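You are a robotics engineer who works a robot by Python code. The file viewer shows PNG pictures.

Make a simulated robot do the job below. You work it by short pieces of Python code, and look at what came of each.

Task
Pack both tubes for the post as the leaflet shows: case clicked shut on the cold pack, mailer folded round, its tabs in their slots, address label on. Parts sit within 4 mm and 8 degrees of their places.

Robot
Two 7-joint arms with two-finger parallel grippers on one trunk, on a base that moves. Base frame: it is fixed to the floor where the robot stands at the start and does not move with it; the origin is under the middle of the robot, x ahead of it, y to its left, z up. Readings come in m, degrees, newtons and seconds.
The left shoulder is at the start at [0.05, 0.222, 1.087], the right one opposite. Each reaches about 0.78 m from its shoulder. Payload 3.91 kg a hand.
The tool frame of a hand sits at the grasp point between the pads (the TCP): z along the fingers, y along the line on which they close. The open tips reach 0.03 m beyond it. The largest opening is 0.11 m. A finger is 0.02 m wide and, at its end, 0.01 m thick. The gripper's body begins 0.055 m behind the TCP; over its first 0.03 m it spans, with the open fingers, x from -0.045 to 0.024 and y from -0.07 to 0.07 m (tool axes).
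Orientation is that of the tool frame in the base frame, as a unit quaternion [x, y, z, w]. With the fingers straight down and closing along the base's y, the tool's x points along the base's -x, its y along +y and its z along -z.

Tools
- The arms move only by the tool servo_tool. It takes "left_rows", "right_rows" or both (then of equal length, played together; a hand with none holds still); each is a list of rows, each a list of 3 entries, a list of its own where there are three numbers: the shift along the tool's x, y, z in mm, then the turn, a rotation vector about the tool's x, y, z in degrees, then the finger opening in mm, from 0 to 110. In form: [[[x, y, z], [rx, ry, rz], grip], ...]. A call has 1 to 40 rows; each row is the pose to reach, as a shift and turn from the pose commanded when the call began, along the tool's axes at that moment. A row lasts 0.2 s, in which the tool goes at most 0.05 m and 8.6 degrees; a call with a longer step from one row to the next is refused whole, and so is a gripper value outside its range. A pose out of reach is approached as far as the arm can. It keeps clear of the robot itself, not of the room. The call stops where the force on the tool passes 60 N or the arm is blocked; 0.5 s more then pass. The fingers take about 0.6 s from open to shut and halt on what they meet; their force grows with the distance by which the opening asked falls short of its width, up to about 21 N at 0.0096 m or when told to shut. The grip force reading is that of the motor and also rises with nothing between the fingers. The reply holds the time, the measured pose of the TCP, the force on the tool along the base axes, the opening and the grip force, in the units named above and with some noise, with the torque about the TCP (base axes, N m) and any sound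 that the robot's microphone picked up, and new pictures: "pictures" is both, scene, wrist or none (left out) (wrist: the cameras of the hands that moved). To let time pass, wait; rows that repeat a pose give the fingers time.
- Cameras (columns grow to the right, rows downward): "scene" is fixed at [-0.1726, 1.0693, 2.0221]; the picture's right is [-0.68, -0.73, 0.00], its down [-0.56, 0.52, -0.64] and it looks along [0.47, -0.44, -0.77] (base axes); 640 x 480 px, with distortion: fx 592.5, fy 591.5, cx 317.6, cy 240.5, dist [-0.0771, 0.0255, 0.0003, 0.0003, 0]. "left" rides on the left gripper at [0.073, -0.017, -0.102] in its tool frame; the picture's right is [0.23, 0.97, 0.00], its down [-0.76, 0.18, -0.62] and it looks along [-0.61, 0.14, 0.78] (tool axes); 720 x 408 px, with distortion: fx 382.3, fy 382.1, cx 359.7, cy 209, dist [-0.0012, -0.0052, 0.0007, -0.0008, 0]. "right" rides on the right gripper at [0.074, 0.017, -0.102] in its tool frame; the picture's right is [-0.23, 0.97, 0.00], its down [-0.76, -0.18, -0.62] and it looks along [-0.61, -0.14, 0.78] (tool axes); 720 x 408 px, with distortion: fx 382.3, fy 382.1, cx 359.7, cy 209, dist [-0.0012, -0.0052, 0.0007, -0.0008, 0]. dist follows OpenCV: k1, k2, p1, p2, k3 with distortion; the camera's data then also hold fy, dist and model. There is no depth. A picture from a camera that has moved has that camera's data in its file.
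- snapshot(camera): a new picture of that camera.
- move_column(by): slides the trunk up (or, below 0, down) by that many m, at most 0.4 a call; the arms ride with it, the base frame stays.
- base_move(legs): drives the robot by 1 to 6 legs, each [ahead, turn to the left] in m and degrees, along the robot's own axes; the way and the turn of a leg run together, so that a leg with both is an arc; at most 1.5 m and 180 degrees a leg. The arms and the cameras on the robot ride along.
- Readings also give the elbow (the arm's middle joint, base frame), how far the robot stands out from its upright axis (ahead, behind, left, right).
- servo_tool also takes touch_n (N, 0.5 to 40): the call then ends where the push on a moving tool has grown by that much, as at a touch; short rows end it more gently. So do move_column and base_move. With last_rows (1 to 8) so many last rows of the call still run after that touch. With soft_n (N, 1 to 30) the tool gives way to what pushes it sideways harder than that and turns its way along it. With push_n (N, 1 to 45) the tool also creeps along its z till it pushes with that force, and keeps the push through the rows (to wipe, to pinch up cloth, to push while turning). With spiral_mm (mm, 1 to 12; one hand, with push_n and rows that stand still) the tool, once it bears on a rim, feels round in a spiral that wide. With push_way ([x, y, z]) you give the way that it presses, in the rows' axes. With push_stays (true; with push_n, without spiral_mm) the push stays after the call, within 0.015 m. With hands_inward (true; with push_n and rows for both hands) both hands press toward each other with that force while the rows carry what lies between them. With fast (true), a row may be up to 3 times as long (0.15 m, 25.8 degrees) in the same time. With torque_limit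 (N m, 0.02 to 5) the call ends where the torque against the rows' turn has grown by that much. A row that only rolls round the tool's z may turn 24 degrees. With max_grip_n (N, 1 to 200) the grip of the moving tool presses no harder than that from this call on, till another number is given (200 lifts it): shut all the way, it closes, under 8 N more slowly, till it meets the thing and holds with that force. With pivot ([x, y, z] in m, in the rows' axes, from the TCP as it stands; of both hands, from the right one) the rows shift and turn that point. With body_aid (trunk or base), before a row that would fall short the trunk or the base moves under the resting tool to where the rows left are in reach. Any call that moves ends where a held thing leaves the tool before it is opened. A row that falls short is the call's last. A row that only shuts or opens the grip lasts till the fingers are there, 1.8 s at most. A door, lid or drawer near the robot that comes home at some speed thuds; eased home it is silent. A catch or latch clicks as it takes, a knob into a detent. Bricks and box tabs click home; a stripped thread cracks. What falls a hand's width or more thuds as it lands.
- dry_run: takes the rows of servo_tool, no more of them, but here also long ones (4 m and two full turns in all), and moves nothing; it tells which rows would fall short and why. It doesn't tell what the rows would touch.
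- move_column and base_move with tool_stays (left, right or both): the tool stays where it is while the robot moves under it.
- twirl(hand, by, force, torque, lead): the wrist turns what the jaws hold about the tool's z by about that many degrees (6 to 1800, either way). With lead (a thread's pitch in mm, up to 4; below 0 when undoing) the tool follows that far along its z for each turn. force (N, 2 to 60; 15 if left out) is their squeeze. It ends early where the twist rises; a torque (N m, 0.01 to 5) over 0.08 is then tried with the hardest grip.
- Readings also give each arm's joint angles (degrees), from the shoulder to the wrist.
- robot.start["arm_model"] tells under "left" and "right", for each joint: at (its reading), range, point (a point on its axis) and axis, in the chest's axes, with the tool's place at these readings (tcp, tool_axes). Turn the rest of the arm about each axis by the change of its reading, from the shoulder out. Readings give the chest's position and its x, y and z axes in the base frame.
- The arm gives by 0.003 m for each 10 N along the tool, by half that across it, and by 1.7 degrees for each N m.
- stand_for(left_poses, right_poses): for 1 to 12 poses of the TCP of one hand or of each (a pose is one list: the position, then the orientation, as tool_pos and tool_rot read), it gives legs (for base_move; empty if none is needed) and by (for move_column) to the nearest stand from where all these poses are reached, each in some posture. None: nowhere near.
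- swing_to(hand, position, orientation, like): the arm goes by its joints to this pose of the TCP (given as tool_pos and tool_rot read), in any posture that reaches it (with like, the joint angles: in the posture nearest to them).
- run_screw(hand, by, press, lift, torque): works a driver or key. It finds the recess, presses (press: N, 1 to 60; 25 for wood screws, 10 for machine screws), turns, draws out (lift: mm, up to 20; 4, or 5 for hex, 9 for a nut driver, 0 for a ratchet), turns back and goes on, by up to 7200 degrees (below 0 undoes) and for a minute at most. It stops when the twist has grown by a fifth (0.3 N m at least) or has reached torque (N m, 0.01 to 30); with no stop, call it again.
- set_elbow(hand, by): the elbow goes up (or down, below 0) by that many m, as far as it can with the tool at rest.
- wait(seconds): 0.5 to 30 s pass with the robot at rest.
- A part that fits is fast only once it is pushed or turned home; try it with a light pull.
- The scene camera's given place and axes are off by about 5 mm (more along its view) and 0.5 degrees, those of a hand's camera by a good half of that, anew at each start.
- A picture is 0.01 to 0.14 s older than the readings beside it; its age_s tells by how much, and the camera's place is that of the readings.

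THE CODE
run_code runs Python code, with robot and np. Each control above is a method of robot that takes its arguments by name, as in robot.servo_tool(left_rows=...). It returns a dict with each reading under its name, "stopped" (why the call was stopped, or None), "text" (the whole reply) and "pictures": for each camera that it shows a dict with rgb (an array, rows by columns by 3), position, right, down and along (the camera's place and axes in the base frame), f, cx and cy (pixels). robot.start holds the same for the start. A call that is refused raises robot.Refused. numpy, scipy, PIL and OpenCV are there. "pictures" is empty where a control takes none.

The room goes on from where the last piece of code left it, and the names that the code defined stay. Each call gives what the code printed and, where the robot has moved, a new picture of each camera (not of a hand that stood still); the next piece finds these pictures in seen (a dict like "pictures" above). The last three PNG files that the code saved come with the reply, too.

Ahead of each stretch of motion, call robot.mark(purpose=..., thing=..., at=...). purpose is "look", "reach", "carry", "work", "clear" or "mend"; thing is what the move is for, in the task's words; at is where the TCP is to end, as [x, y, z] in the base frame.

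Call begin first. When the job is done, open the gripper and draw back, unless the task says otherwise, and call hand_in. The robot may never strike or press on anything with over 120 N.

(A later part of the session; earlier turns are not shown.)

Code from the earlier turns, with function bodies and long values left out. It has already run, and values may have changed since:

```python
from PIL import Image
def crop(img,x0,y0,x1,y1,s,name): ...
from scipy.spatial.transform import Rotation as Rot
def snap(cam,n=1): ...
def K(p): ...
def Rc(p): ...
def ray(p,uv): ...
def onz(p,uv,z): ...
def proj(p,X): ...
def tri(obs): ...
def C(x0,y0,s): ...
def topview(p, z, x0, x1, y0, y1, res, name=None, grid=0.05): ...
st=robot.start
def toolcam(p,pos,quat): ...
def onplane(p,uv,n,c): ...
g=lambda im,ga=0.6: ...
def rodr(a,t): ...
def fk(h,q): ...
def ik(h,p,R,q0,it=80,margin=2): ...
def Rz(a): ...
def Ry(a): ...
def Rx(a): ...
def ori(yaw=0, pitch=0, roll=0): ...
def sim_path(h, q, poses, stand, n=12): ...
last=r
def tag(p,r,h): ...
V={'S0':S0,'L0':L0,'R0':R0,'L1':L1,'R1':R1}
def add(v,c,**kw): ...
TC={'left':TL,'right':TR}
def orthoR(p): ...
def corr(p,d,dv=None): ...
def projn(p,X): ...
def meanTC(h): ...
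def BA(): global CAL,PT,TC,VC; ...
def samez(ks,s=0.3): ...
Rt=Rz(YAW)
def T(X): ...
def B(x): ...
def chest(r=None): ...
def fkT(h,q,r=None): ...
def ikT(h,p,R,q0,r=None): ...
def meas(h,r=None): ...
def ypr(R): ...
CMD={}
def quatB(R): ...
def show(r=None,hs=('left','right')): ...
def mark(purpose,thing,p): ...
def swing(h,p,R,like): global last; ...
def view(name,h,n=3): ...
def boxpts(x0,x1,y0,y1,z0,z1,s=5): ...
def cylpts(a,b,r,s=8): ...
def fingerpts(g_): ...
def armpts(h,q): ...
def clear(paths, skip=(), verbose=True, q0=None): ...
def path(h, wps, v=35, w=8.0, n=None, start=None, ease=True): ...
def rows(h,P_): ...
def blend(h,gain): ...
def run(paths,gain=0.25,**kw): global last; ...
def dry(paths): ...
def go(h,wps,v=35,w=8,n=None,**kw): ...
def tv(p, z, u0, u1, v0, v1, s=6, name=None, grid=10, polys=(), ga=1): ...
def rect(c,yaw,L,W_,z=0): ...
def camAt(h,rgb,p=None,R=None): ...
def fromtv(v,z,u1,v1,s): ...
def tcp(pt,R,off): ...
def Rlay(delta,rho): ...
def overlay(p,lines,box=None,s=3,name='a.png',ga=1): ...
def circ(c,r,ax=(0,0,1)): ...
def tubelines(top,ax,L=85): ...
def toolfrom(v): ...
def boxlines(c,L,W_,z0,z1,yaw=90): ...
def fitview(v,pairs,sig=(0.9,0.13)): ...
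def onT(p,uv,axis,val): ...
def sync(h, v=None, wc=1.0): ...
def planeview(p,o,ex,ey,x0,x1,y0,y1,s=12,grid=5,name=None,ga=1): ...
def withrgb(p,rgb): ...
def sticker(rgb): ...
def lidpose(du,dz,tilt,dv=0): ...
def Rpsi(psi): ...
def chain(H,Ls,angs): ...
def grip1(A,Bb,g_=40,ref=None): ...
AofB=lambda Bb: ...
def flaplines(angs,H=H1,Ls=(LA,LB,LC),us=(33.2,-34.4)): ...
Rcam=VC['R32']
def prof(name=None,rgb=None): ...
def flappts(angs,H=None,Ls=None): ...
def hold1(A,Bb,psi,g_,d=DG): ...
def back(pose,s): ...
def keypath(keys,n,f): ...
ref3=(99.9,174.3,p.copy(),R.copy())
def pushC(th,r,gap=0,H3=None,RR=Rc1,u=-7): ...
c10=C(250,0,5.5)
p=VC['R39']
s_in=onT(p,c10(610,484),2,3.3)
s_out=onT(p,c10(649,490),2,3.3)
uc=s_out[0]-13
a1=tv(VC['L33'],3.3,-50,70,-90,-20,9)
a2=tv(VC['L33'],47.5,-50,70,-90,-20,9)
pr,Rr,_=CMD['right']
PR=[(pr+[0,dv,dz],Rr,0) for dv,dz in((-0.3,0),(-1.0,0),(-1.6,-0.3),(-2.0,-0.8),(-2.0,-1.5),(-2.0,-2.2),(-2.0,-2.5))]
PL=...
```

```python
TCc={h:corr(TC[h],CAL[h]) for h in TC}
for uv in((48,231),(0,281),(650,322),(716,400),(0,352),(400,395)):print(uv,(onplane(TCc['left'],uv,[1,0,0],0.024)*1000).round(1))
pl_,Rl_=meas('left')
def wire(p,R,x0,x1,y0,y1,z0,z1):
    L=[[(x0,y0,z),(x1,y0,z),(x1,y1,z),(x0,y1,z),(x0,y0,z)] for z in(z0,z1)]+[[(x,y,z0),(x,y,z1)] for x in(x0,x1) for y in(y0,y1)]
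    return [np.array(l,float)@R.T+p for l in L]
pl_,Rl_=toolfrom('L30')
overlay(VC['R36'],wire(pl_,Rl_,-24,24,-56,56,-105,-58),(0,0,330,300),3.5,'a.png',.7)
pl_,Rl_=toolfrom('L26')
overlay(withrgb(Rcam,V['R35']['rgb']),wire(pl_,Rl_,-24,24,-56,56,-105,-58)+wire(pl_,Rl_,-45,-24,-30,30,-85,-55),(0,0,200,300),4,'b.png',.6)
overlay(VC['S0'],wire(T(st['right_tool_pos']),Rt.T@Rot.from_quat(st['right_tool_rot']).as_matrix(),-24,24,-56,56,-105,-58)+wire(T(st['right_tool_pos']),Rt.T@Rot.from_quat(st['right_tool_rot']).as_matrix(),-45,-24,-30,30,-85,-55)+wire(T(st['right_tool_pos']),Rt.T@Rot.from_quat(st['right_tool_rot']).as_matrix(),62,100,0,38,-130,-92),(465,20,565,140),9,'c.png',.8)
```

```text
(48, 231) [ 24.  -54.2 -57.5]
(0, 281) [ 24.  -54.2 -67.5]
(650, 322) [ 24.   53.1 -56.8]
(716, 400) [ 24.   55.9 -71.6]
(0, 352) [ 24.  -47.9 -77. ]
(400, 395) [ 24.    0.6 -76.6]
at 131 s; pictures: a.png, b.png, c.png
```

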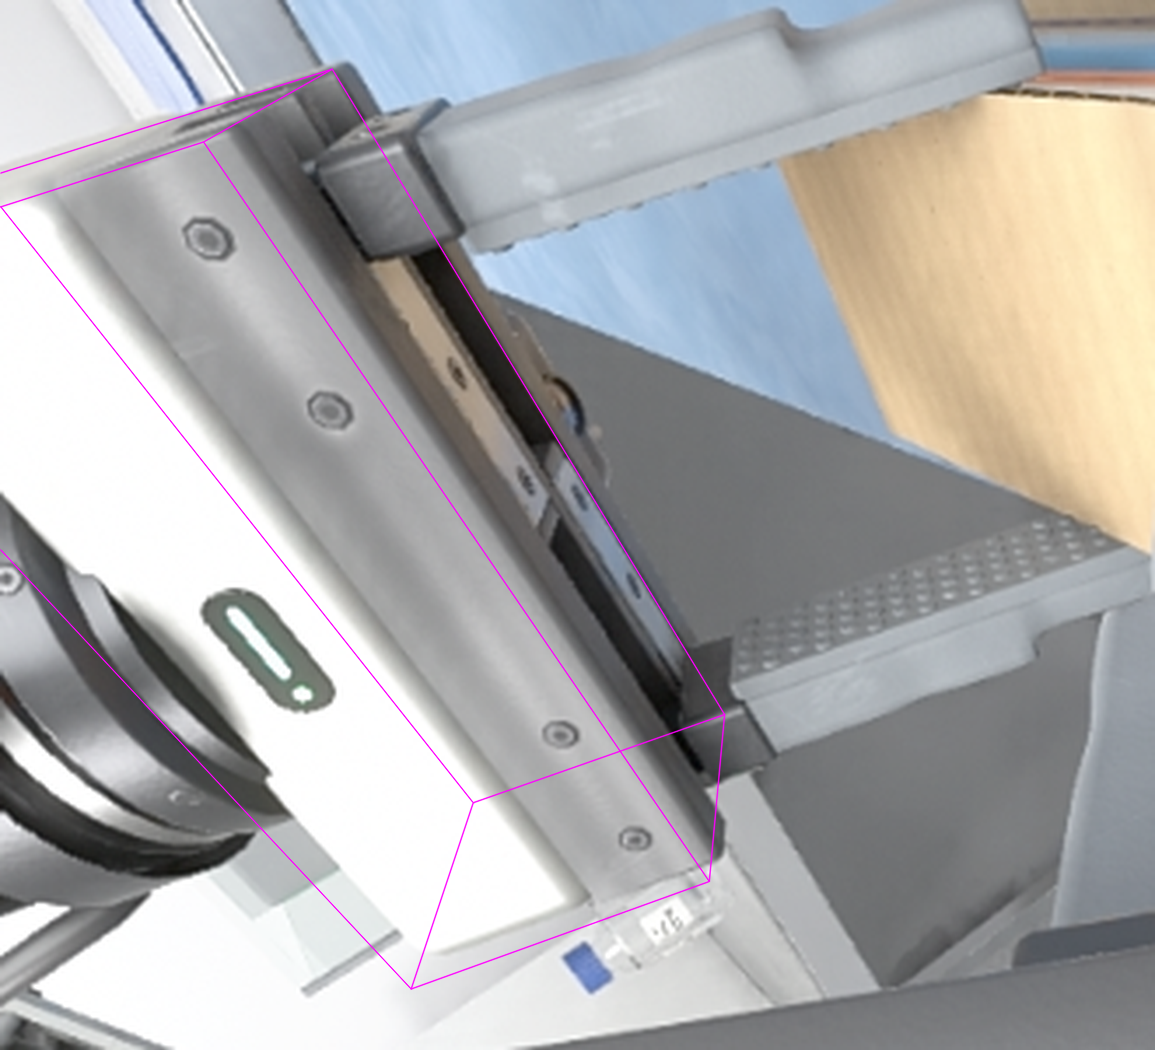

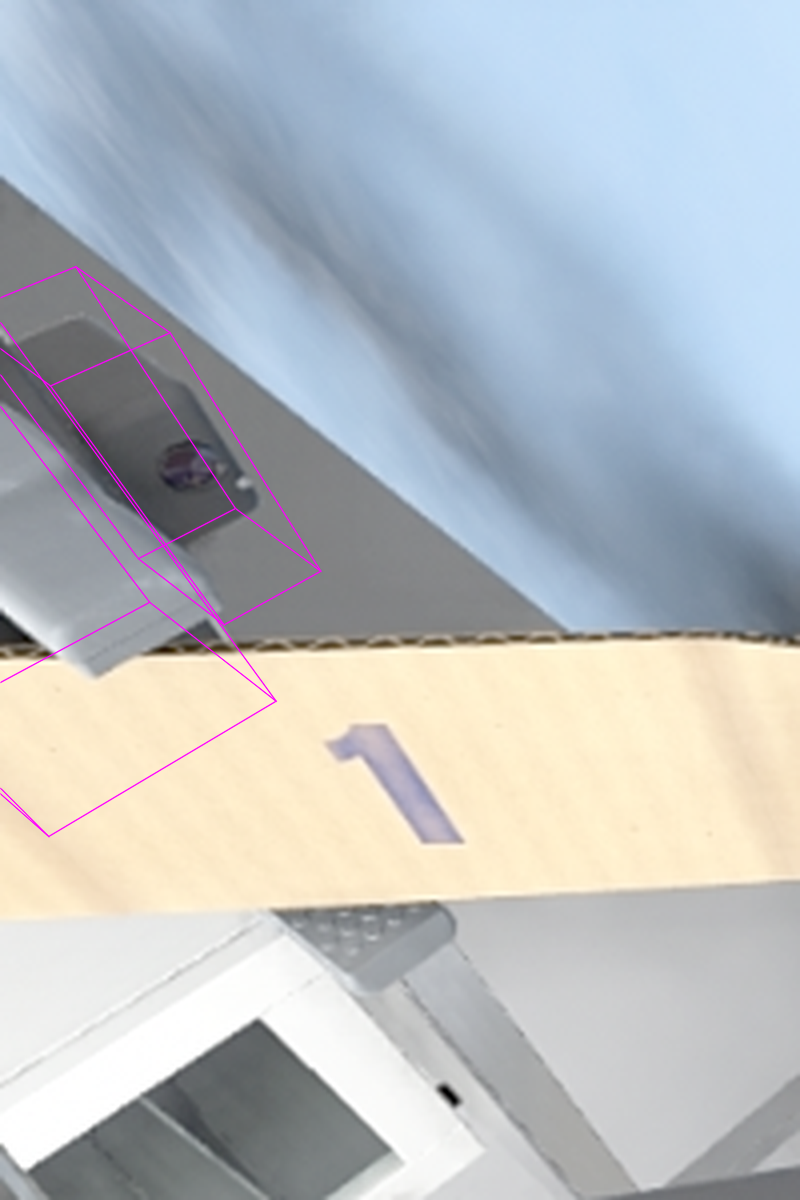

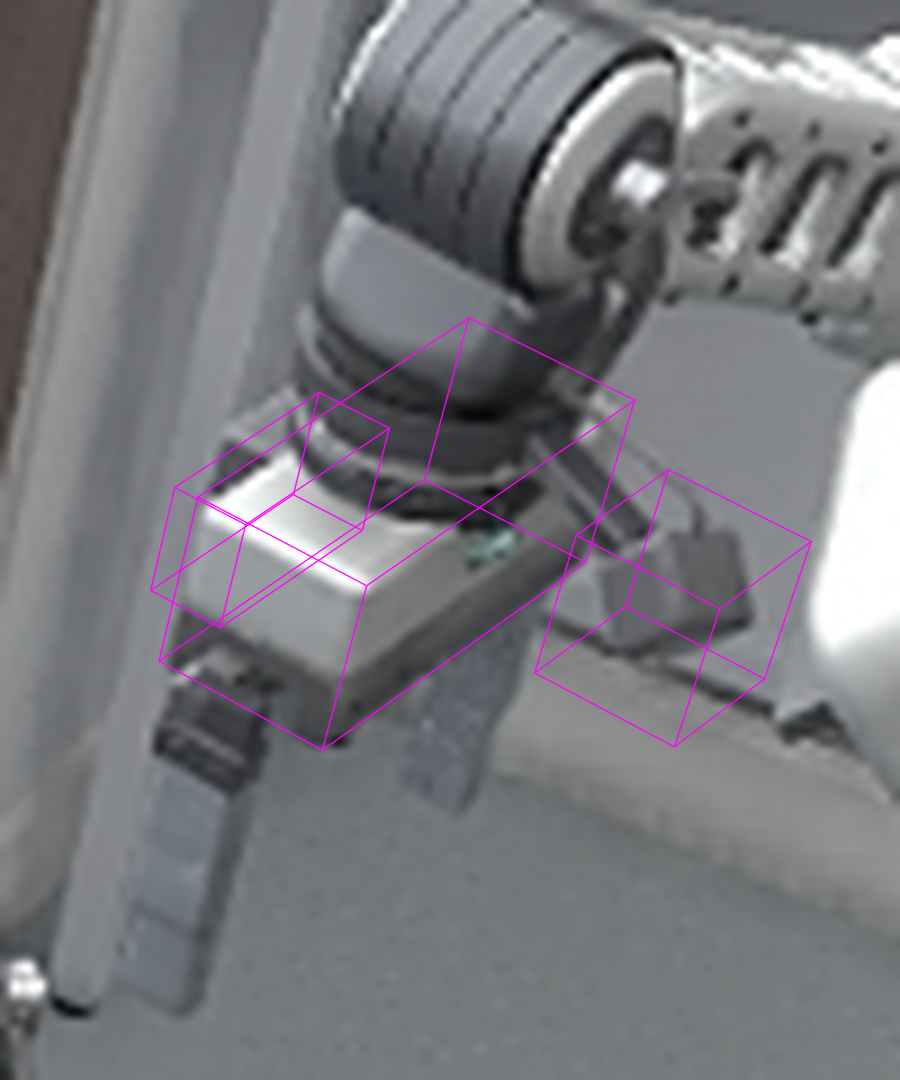

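```python
BODY={h:np.vstack([boxpts(-24,24,-56,56,-105,-55,6),boxpts(-45,-24,-24,24,-90,-55,6),cylpts((0,0,-105),(0,0,-165),33),boxpts(62,98,s*0,s*38,-130,-92,6)]) for h,s in(('left',-1),('right',1))}
K1=np.array([35.6,1.8]);MA,MB,MC=45,72,43.5;VE=-57.5;D2=58
def R2(Bb):return Ry(-Bb)@Rx(90)@ori(180)
def pinch(A,Bb,lift,g_,depth=14,K=None,d=None):
    c=chain((K1 if K is None else K)+[0,lift],(MA,d or D2),(A,Bb))[2];RR=R2(Bb)
    return (tcp((c[0],VE+depth,c[1]),RR,(0,0,30)),RR,g_)
LIFT=88
pre2=pinch(-6,-9,LIFT,40,-22);print(pre2[0])
pr,Rr,_=CMD['right'];ret=(pr+[25,-25,55],Rx(55)@ori(180),30)
qs,_=ikT('right',ret[0],ret[1],last['right_joint angles']);print(qs.round())
for seed in([70,50,-80,100,-130,50,60],[60,50,-70,100,-140,50,70],[90,50,-110,100,-100,60,50]):
    q1,e=ikT('right',pre2[0],pre2[1],seed);print(q1.round(),round(e,1),fkT('right',q1)[2][3].round())
q1,e=ikT('right',pre2[0],pre2[1],[70,50,-80,100,-130,50,60])
for s in np.linspace(0,1,9):
    pp,RR,pts=fkT('right',qs+(q1-qs)*s);print('   ',pp.round(),RR[:,2].round(2),RR[:,0].round(2),(BODY['right']@RR.T+pp)[:,2].min().round())
keysA=np.array([(-6,-9,LIFT),(18,26,42),(45,64,0),(65,100,0),(82,140,0),(88,158,0)])
FR=keypath(keysA,28,lambda A,Bb,l:pinch(A,Bb,l,3))
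clear({'right':[pre2]+FR},q0={'right':q1})
q=q1
for i,(pp,RR,_) in enumerate(FR):
    q,e=ikT('right',pp,RR,q)
    if i%4==3:print(q.round(),round(e,1))
```

```text
[ 137.639 -109.5     76.023]
[  67.   67.  -70.  125.  116.  -49. -134.]
[ 46.  47. -53.  87. -28.  57.   9.] 0.0 [-113. -442.   87.]
[ 42.  45. -47.  87. -33.  59.  12.] 0.1 [-117. -435.   74.]
[ 58.  51. -73.  87. -12.  54.  -2.] 0.0 [-100. -455.  128.]
    [  18. -112.   89.] [ 0.    0.82 -0.57] [ 1. -0.  0.] 74.0
    [ 100. -116.   96.] [ 0.33  0.81 -0.49] [ 0.94 -0.34  0.07] 72.0
    [ 163. -127.  120.] [ 0.56  0.77 -0.31] [ 0.82 -0.56  0.09] 81.0
    [ 201. -136.  151.] [ 0.67  0.74 -0.08] [ 0.74 -0.67  0.06] 98.0
    [ 215. -139.  177.] [0.66 0.74 0.13] [ 0.75 -0.66  0.03] 107.0
    [ 208. -133.  187.] [0.54 0.8  0.27] [ 0.82 -0.57  0.02] 104.0
    [ 188. -122.  174.] [0.37 0.88 0.3 ] [ 0.92 -0.39  0.02] 89.0
    [ 163. -111.  136.] [0.18 0.96 0.2 ] [ 0.98 -0.18 -0.02] 60.0
    [ 138. -110.   76.] [0. 1. 0.] [ 0.99 -0.   -0.16] 17.0
{'r -ikerr': (-0.2, 8), 'r fing/table': (38.3, 0), 'r fing/rack': (44.1, 0), 'r fing/stack': (16.2, 28), 'r body/table': (10.1, 28), 'r body/rack': (0.5, 1), 'r arm/table': (-9.1, 9), 'r arm/rack': (31.8, 3), 'hands': (21.5, 28)} {'right': [4.0, 40.0, -19.0, 124.0, -62.0, 53.0, -137.0]}
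[ 45.  42. -52.  88. -34.  53.  -5.] 0.1
[ 42.  42. -47.  92. -38.  53. -23.] 0.2
[ 35.  43. -41.  98. -43.  52. -45.] 0.2
[ 29.  44. -35. 108. -48.  50. -65.] 0.2
[ 20.  45. -29. 117. -53.  49. -88.] 0.0
[  10.   43.  -23.  122.  -59.   51. -115.] 0.0
[   4.   40.  -19.  124.  -62.   53. -137.] 0.1
at 131 s; pictures: none, as the robot has not moved
```

```python
LIFT=80
pre2=pinch(4,8,62,40,-22);print(pre2[0])
q1,e=ikT('right',pre2[0],pre2[1],[85,50,-112,87,20,54,-20]);print(q1.round(),round(e,1),fkT('right',q1)[2][3].round())
for s in np.linspace(0,1,9):
    pp,RR,pts=fkT('right',qs+(q1-qs)*s);print('   ',pp.round(),RR[:,2].round(2),RR[:,0].round(2),(BODY['right']@RR.T+pp)[:,2].min().round())
keysA=np.array([(4,8,62),(24,35,28),(48,68,0),(66,102,0),(82,140,0),(88,158,0)])
FR=keypath(keysA,26,lambda A,Bb,l:pinch(A,Bb,l,3))
clear({'right':[pre2]+FR},q0={'right':q1})
q=q1
for i,(pp,RR,_) in enumerate(FR):
    q,e=ikT('right',pp,RR,q)
    if i%5==0:print(q.round(),round(e,1))
# spring model: chain held at one point of the end panel
from scipy.optimize import minimize
def settle(Pt,r,ref,Amin=None,x0=(85,160,200)):
    f=lambda x:((x[0]-ref[0])**2+(x[1]-x[0]-ref[1])**2+(x[2]-x[1]-ref[2])**2)/1e3
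    cons=[{'type':'eq','fun':lambda x:chain(K1,(MA,MB,r),x)[3]-Pt}]
    s=minimize(f,x0,constraints=cons,bounds=[(Amin or 0,91.5),(0,180.5),(0,290)],method='SLSQP');return s.x
ref=np.array([38,30,0.]);x=np.array([88,158,158.])
for Bb,th in((158,158),(161,180),(164,200),(167,220),(170,235),(172,250),(174,262),(175,270)):
    Pt=chain(K1,(MA,MB,32),(90,Bb,th))[3]
    for _ in range(6):x=settle(Pt,32,ref,x0=x);ref=np.maximum(ref,0.43*np.r_[x[0],np.diff(x)])
    print(Bb,th,Pt.round(1),x.round(1))
```

```text
[ 137.926 -109.5     75.011]
[  82.   51. -108.   87.   15.   54.  -38.] 0.2 [ -76. -453.  194.]
    [  18. -112.   89.] [ 0.    0.82 -0.57] [ 1. -0.  0.] 74.0
    [  86. -114.   82.] [ 0.26  0.81 -0.52] [ 0.96 -0.27  0.06] 62.0
    [ 142. -121.   85.] [ 0.46  0.78 -0.42] [ 0.88 -0.46  0.11] 55.0
    [ 182. -126.   95.] [ 0.59  0.76 -0.28] [ 0.81 -0.57  0.14] 54.0
    [ 205. -127.  108.] [ 0.62  0.77 -0.12] [ 0.78 -0.61  0.16] 56.0
    [ 209. -122.  117.] [0.57 0.82 0.01] [ 0.81 -0.57  0.17] 57.0
    [ 197. -114.  116.] [0.44 0.9  0.09] [ 0.88 -0.45  0.19] 48.0
    [ 171. -107.  102.] [0.24 0.97 0.08] [ 0.95 -0.25  0.19] 34.0
    [ 138. -110.   75.] [-0.  1. -0.] [0.99 0.   0.14] 16.0
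{'r -ikerr': (-0.2, 0), 'r fing/table': (37.4, 0), 'r fing/rack': (33.0, 0), 'r fing/stack': (16.2, 26), 'r body/table': (10.1, 26), 'r body/rack': (10.9, 3), 'r arm/table': (19.5, 26), 'r arm/rack': (46.4, 1), 'hands': (21.5, 26)} {'right': [34.0, 64.0, -61.0, 124.0, -21.0, 32.0, -170.0]}
[  81.   47. -106.   88.   16.   49.  -41.] 0.0
[  78.   50. -100.   93.   10.   46.  -63.] 0.2
[ 72.  56. -93. 103.   4.  41. -92.] 0.0
[  64.   61.  -85.  114.   -3.   35. -119.] 0.0
[  53.   65.  -77.  121.   -9.   32. -150.] 0.0
[  34.   64.  -61.  124.  -21.   32. -170.] 0.0
158 158 [-60.8  85.8] [ 90.9 153.5 167.6]
161 180 [-64.5  70.2] [ 90.  161.  180.1]
164 200 [-63.7  55.7] [ 86.9 167.7 191.5]
167 220 [-59.1  42.4] [ 81.9 173.3 202.7]
170 235 [-53.7  33.1] [ 77.1 176.8 211.1]
172 250 [-46.6  26.8] [ 71.  178.1 218.8]
174 262 [-40.5  22.6] [ 65.7 178.  225.1]
175 270 [-36.1  21.1] [ 62.1 177.  229.2]
at 131 s; pictures: none, as the robot has not moved
```

```python
pr,Rr,_=CMD['right'];pl_,Rl_,_=grip1(89.6,180,55,ref3);PARK=(pl_+[0,0,0.5],Rl_)
PR=[(pr+[0,dv,dz],Rr,0) for dv,dz in((-2,1),(-5,4),(-8,8),(-10,11))]
PL=[(pl_+[0,0,dz],Rl_,55) for dz in(0,1.5,3.5,5)]
run({'left':PL,'right':PR},gain=0)
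view('R41','right')
overlay(VC['R41'],[],(180,0,480,220),4.5,'a.png',.8)
```

```text
left meas-cmd [-1.   0.9 -1.6] [-0.09 -0.08 -0.19]
right meas-cmd [ 1.6 -0.2  3.2] [0.02 0.09 0.16]
t 131.8 stopped None chest [-343.  -22.  228.]
left [-2.2 -8.7 63.8] [ 89.8 -24.4  -0.1] fk [-0.4 -8.5 64.3] F [ 0.4  0.2 -1.2] M [-0.03 -0.01  0.  ] open 0.066 20.5 q [ 122.   25. -122.  120.  -65.   39.  -15.]
right [ -5.4 -96.9  47.9] [-179.8    0.1  -47. ] fk [ -5.2 -96.   47.3] F [ 0.1 -0.7  0.1] M [-0.01  0.01  0.03] open 0.0 16.0 q [  67.   64.  -76.  130.  100.  -49. -121.]
left joints allow a turn about the tool's z of : [160.0, -240.0]
right joints allow a turn about the tool's z of : [330.0, -50.0]
at 132 s; pictures: scene, right, left, a.png
```

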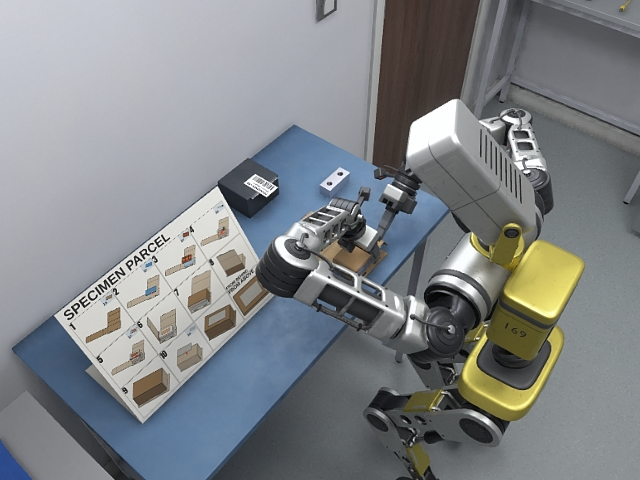

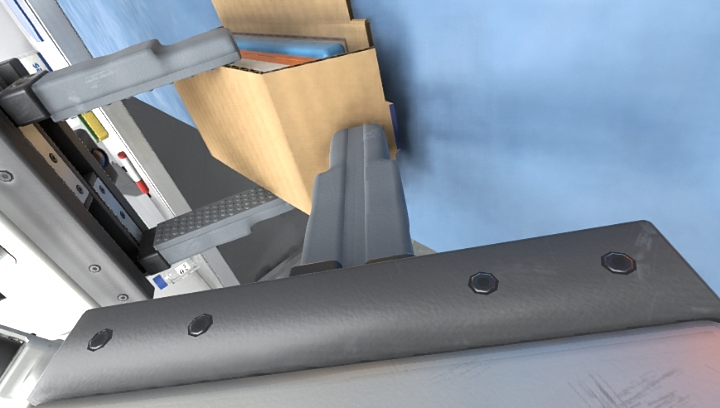

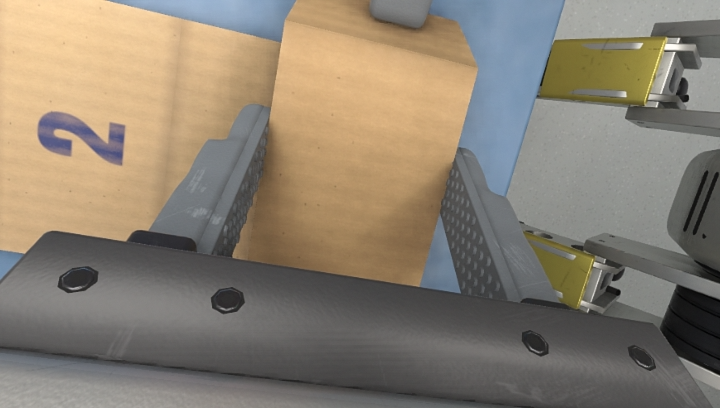

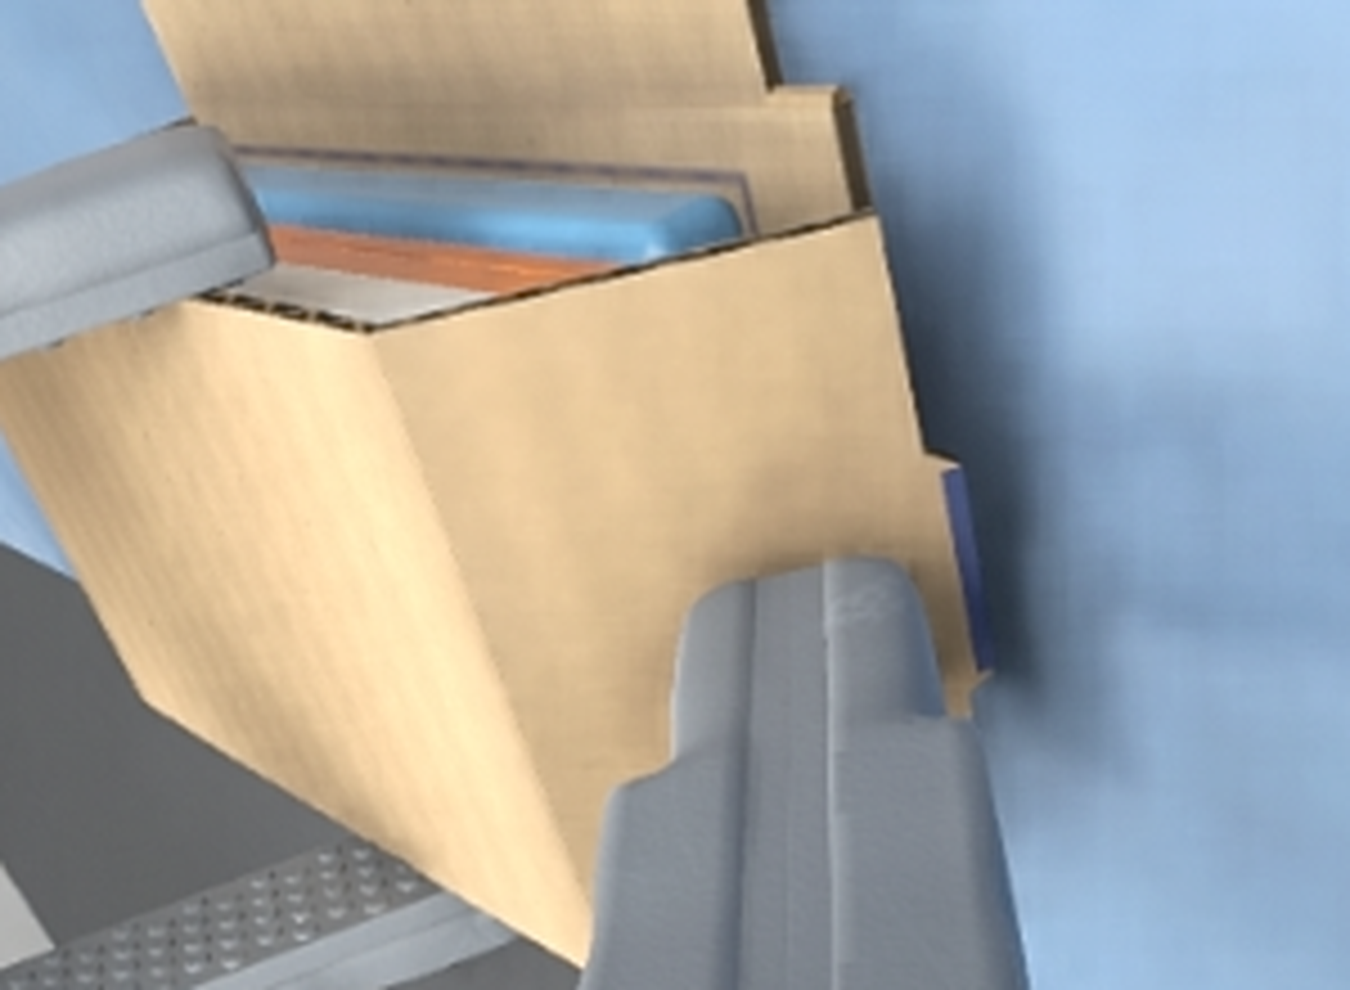

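```python
pr0=pr.copy()
mark('mend','tab of flap 1',PARK[0])
seqR=[(-9,10.5),(-5.5,9),(-2,8.3),(0.6,8),(1.3,7.3),(1.3,5.5),(1.2,3.8),(0.8,2.6),(0.3,1.8),(0,1),(0,0.3),(0,0)]
seqL=[177,176.6,176.5,176.5,176.8,177.6,178.4,178.9,179.2,179.8,180.4,180.7]
PR=[(pr0+[0,dv,dz],Rr,0) for dv,dz in seqR];PL=[grip1(89.4,Bb,55,ref3) for Bb in seqL]
run({'left':PL,'right':PR},gain=0)
view('R42','right')
overlay(VC['R42'],[],(180,0,480,220),4.5,'a.png',.8)
```

```text
left meas-cmd [-0.6  1.5 -0. ] [-0.55 -0.19 -0.25]
right meas-cmd [ 1.1 -0.7  1.3] [0.18 0.18 0.21]
t 134.4 stopped None chest [-343.  -22.  228.]
left [-1.8 -8.1 59.5] [ 89.7 -24.1  -0.2] fk [ 0.1 -8.1 60.5] F [-0.9  0.9  2.8] M [-0.17 -0.05 -0.01] open 0.066 20.4 q [ 121.   24. -122.  119.  -65.   39.  -14.]
right [ -5.9 -87.5  35. ] [-179.8    0.2  -47.2] fk [ -6.2 -87.   35.2] F [-0.5 -1.2  0.8] M [-0.01 -0.01  0.02] open 0.0 16.5 q [  66.   62.  -77.  130.   97.  -48. -119.]
left joints allow a turn about the tool's z of : [160.0, -240.0]
right joints allow a turn about the tool's z of : [290.0, -50.0]
heard : click
at 134 s; pictures: scene, right, left, a.png
```

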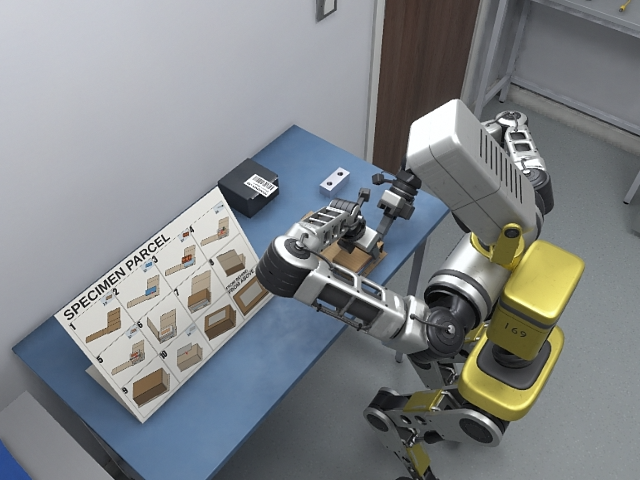

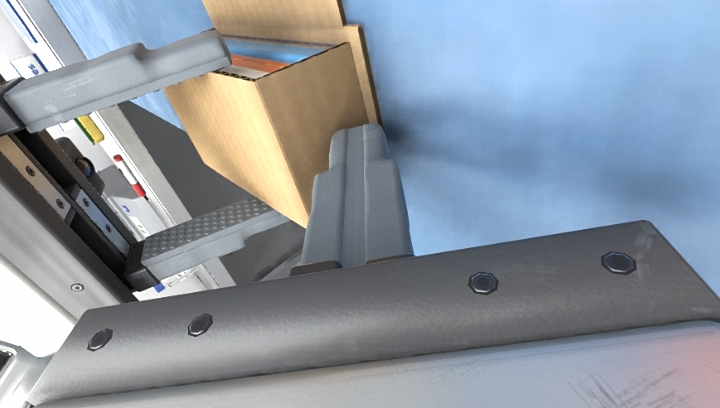

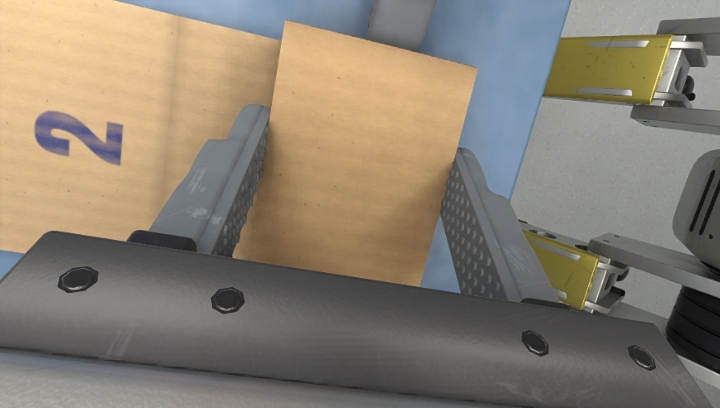

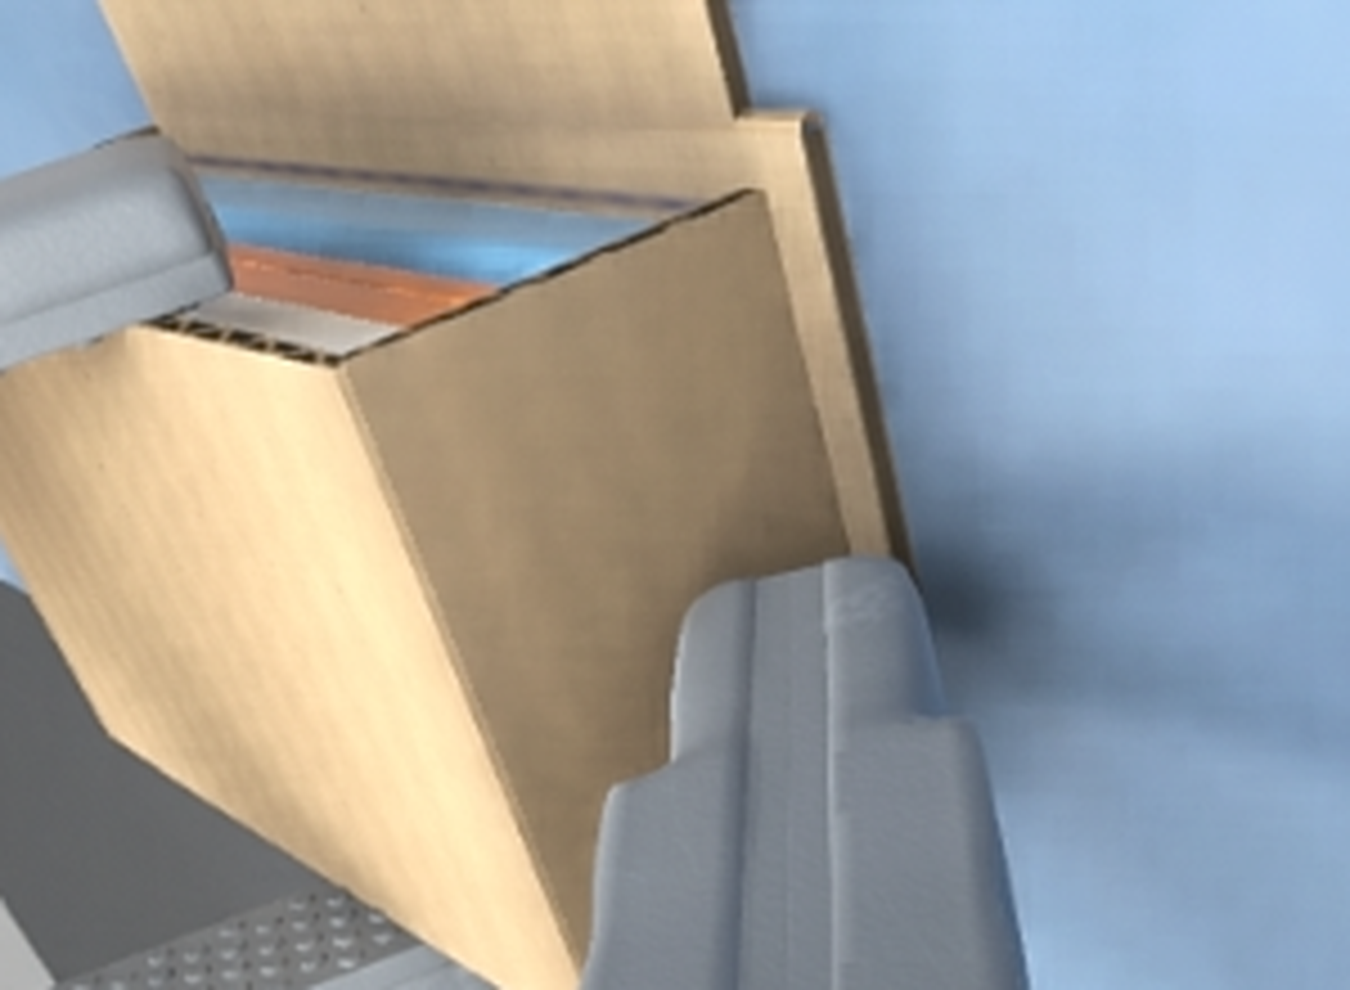

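```python
p1,R1_,_=grip1(89.4,181.2,55,ref3)
PL=[(p1+[0,-0.17*z,-z],R1_,55) for z in(1.5,3.5,5.5,7,7.5,7.5)]
run({'left':PL},gain=0);show(hs=['right'])
view('R43','right')
overlay(VC['R43'],[],(180,0,480,220),4.5,'a.png',.8)
```

```text
left meas-cmd [-0.7  2.7  7.8] [-0.57 -0.23 -0.24]
t 135.7 stopped None chest [-344.  -22.  227.]
left [-1.9 -8.3 59.2] [ 89.7 -23.7  -0.3] fk [-0.4 -8.7 59.1] F [-6.2  8.3 23.1] M [-0.08  0.1  -0.05] open 0.066 20.2 q [ 121.   24. -122.  119.  -65.   39.  -14.]
left joints allow a turn about the tool's z of : [160.0, -240.0]
t 135.7 stopped None chest [-344.  -22.  227.]
right [ -6.  -87.1  34.8] [180.   -0.1 -46.9] fk [ -6.5 -87.1  33.7] F [ 2.4 -1.2  0.5] M [-0.05 -0.04 -0.01] open 0.0 16.4 q [  66.   62.  -77.  129.   97.  -48. -119.]
left joints allow a turn about the tool's z of : [160.0, -240.0]
at 136 s; pictures: scene, a.png
```

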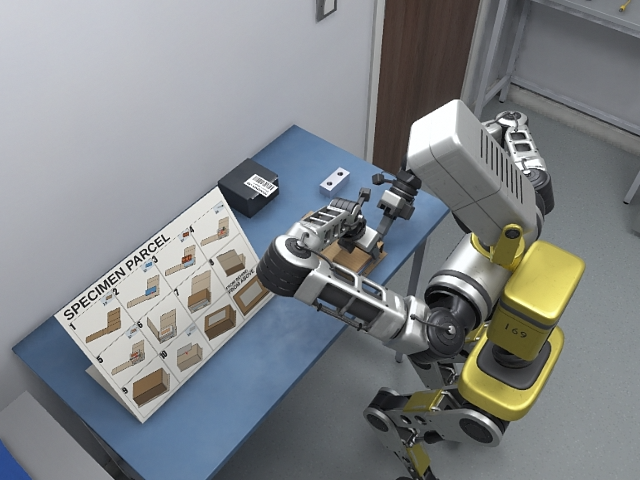

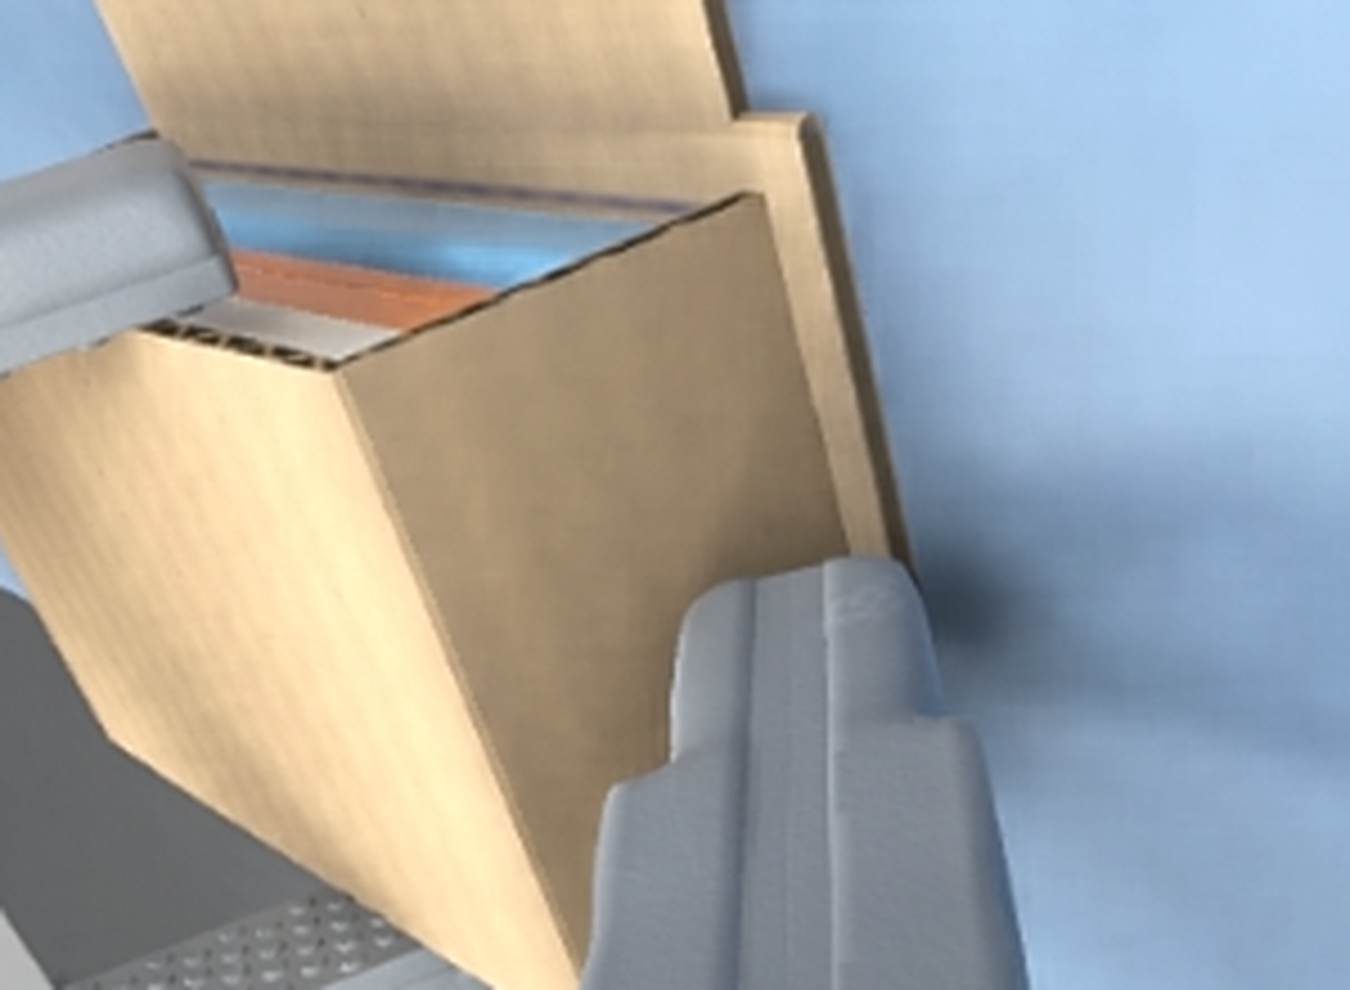

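```python
pn,Rn,_=grip1(89.4,180.15,55,ref3)
PL=[(p1+[0,-0.4,-4.5],R1_,55),(p1+[0,0,-1.5],R1_,55),grip1(89.4,180.6,55,ref3),grip1(89.4,180.4,55,ref3),(pn,Rn,55),(pn,Rn,55),(pn,Rn,55)]
PR=[(pr0+[0,dv,0.5],Rr,0) for dv in(-1,-2,-3,-3,-3,-3,-3)]
run({'left':PL,'right':PR},gain=0)
a1=overlay(withrgb(VC['R43'],snap('right',2)['rgb']),[],(180,0,430,200),3,None,.8)
PL=[(pn+[0,0,z],Rn,55) for z in(0.4,0.8,1.3,1.8,2.0,2.0,2.0,2.0)]
run({'left':PL},gain=0)
a2=overlay(withrgb(VC['R43'],snap('right',2)['rgb']),[],(180,0,430,200),3,None,.8)
Image.fromarray(np.hstack([a1,a2])).save('a.png')
```

```text
left meas-cmd [0.3 1.3 0. ] [-0.01 -0.11  0.15]
right meas-cmd [ 0.7 -1.4  0. ] [0.03 0.24 0.11]
t 137.2 stopped None chest [-344.  -22.  227.]
left [-0.9 -8.2 60.2] [ 90.1 -24.2  -0.1] fk [ 0.8 -7.6 59.6] F [ 0.  -1.1  2.6] M [ 0.14 -0.    0.06] open 0.066 20.1 q [ 121.   25. -122.  119.  -66.   39.  -14.]
right [ -6.3 -91.1  34.2] [-179.9    0.2  -47. ] fk [ -5.9 -90.4  34.2] F [0.3 0.2 0.4] M [ 0.01 -0.   -0.03] open 0.0 17.0 q [  66.   62.  -77.  130.   98.  -48. -120.]
left_mean force : [-0.89, -0.87, 3.04]
right_mean force : [-0.02, 0.02, -0.29]
left joints allow a turn about the tool's z of : [160.0, -240.0]
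right joints allow a turn about the tool's z of : [290.0, -50.0]
left meas-cmd [ 0.8 -0.  -0.1] [-0.31  0.07  0.11]
t 138.9 stopped None chest [-343.  -22.  227.]
left [-0.4 -9.4 62.1] [ 90.1 -24.5   0.1] fk [ 0.4 -8.7 61. ] F [ 1.3 -0.4  0.3] M [-0.08 -0.02  0.  ] open 0.066 20.2 q [ 121.   25. -121.  119.  -65.   39.  -14.]
left_mean force : [0.01, -0.13, -0.82]
right_mean force : [-0.27, -0.14, 0.32]
left joints allow a turn about the tool's z of : [160.0, -240.0]
at 139 s; pictures: scene, right, a.png
```

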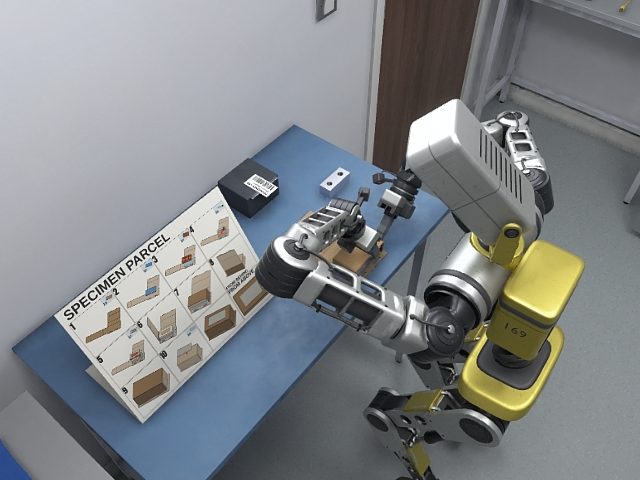

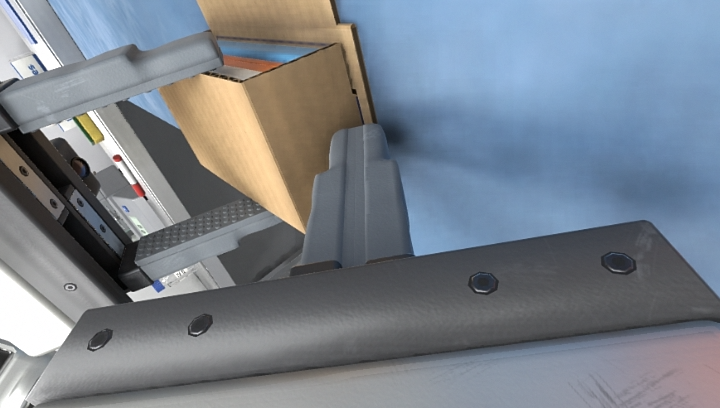

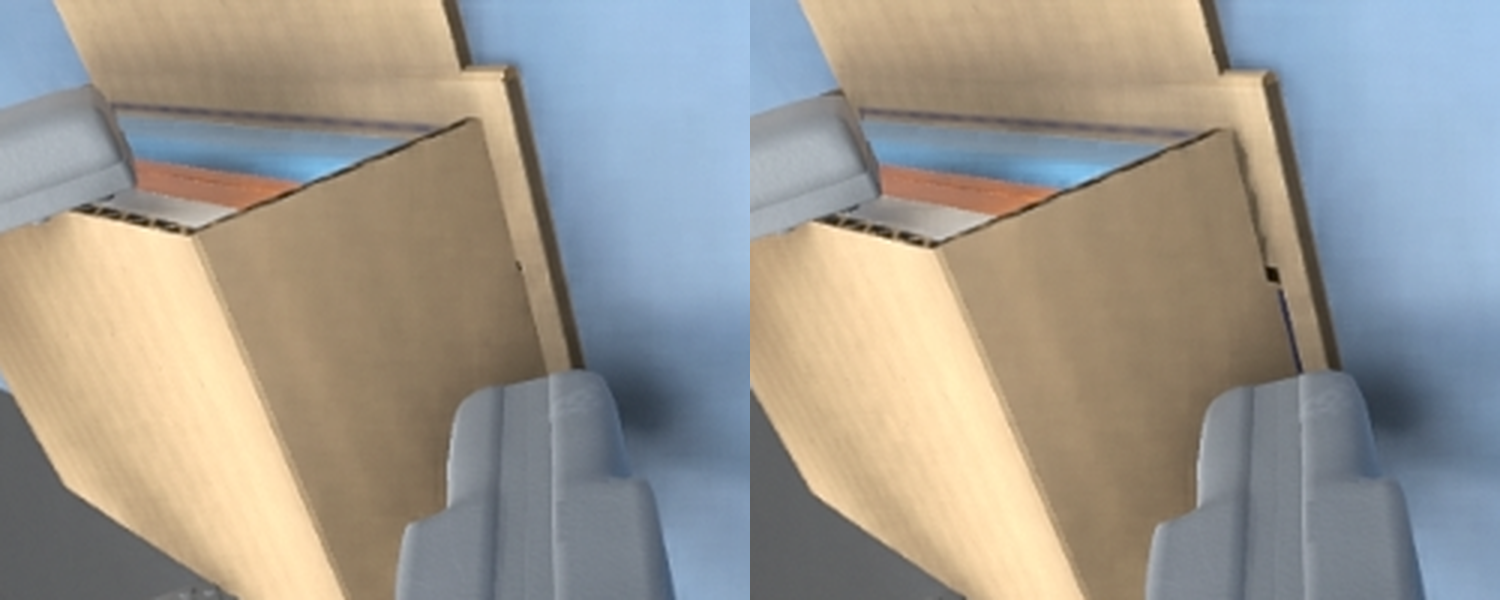

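```python
PL=[(pn+[0,0,1],Rn,55),(pn,Rn,55),grip1(89.4,180.7,55,ref3),(p1+[0,0.3,-0.8],R1_,55),(p1+[0,0.3,-0.8],R1_,55)]
run({'left':PL},gain=0)
pq,Rq,_=grip1(89.2,180.7,55,ref3)
mark('clear','flap 1 of the mailer',pq)
run({'left':[(pq,Rq,62),(pq,Rq,68),(pq,Rq,80)]},gain=0)
view('R44','right');view('L35','left')
overlay(VC['R44'],[],(180,0,480,220),4.5,'a.png',.8)
tv(VC['L35'],3.3,-60,180,-80,70,5,'b.png')
```

```text
left meas-cmd [-0.1  0.5  2.1] [-0.98 -0.2   0.17]
t 140.0 stopped None chest [-344.  -22.  227.]
left [-1.3 -8.9 60.2] [ 90.1 -24.1  -0.2] fk [-0.6 -8.8 58.9] F [ 1.1 -0.2  6.2] M [-0.32  0.16  0.01] open 0.066 20.2 q [ 121.   24. -122.  119.  -66.   39.  -14.]
left joints allow a turn about the tool's z of : [160.0, -240.0]
left meas-cmd [ 0.5  0.7 -1.5] [-0.1   0.25  0.06]
t 141.3 stopped None chest [-343.  -22.  227.]
left [-0.7 -8.8 58. ] [ 90.2 -23.7   0.3] fk [-0.2 -8.1 57.8] F [0.  0.  0.6] M [0.01 0.01 0.02] open 0.0801 0.1 q [ 121.   24. -122.  119.  -66.   39.  -14.]
left_mean force : [-0.21, 0.17, -0.04]
right_mean force : [-0.01, -0.02, 0.04]
left joints allow a turn about the tool's z of : [160.0, -240.0]
at 141 s; pictures: scene, left, a.png, b.png
```

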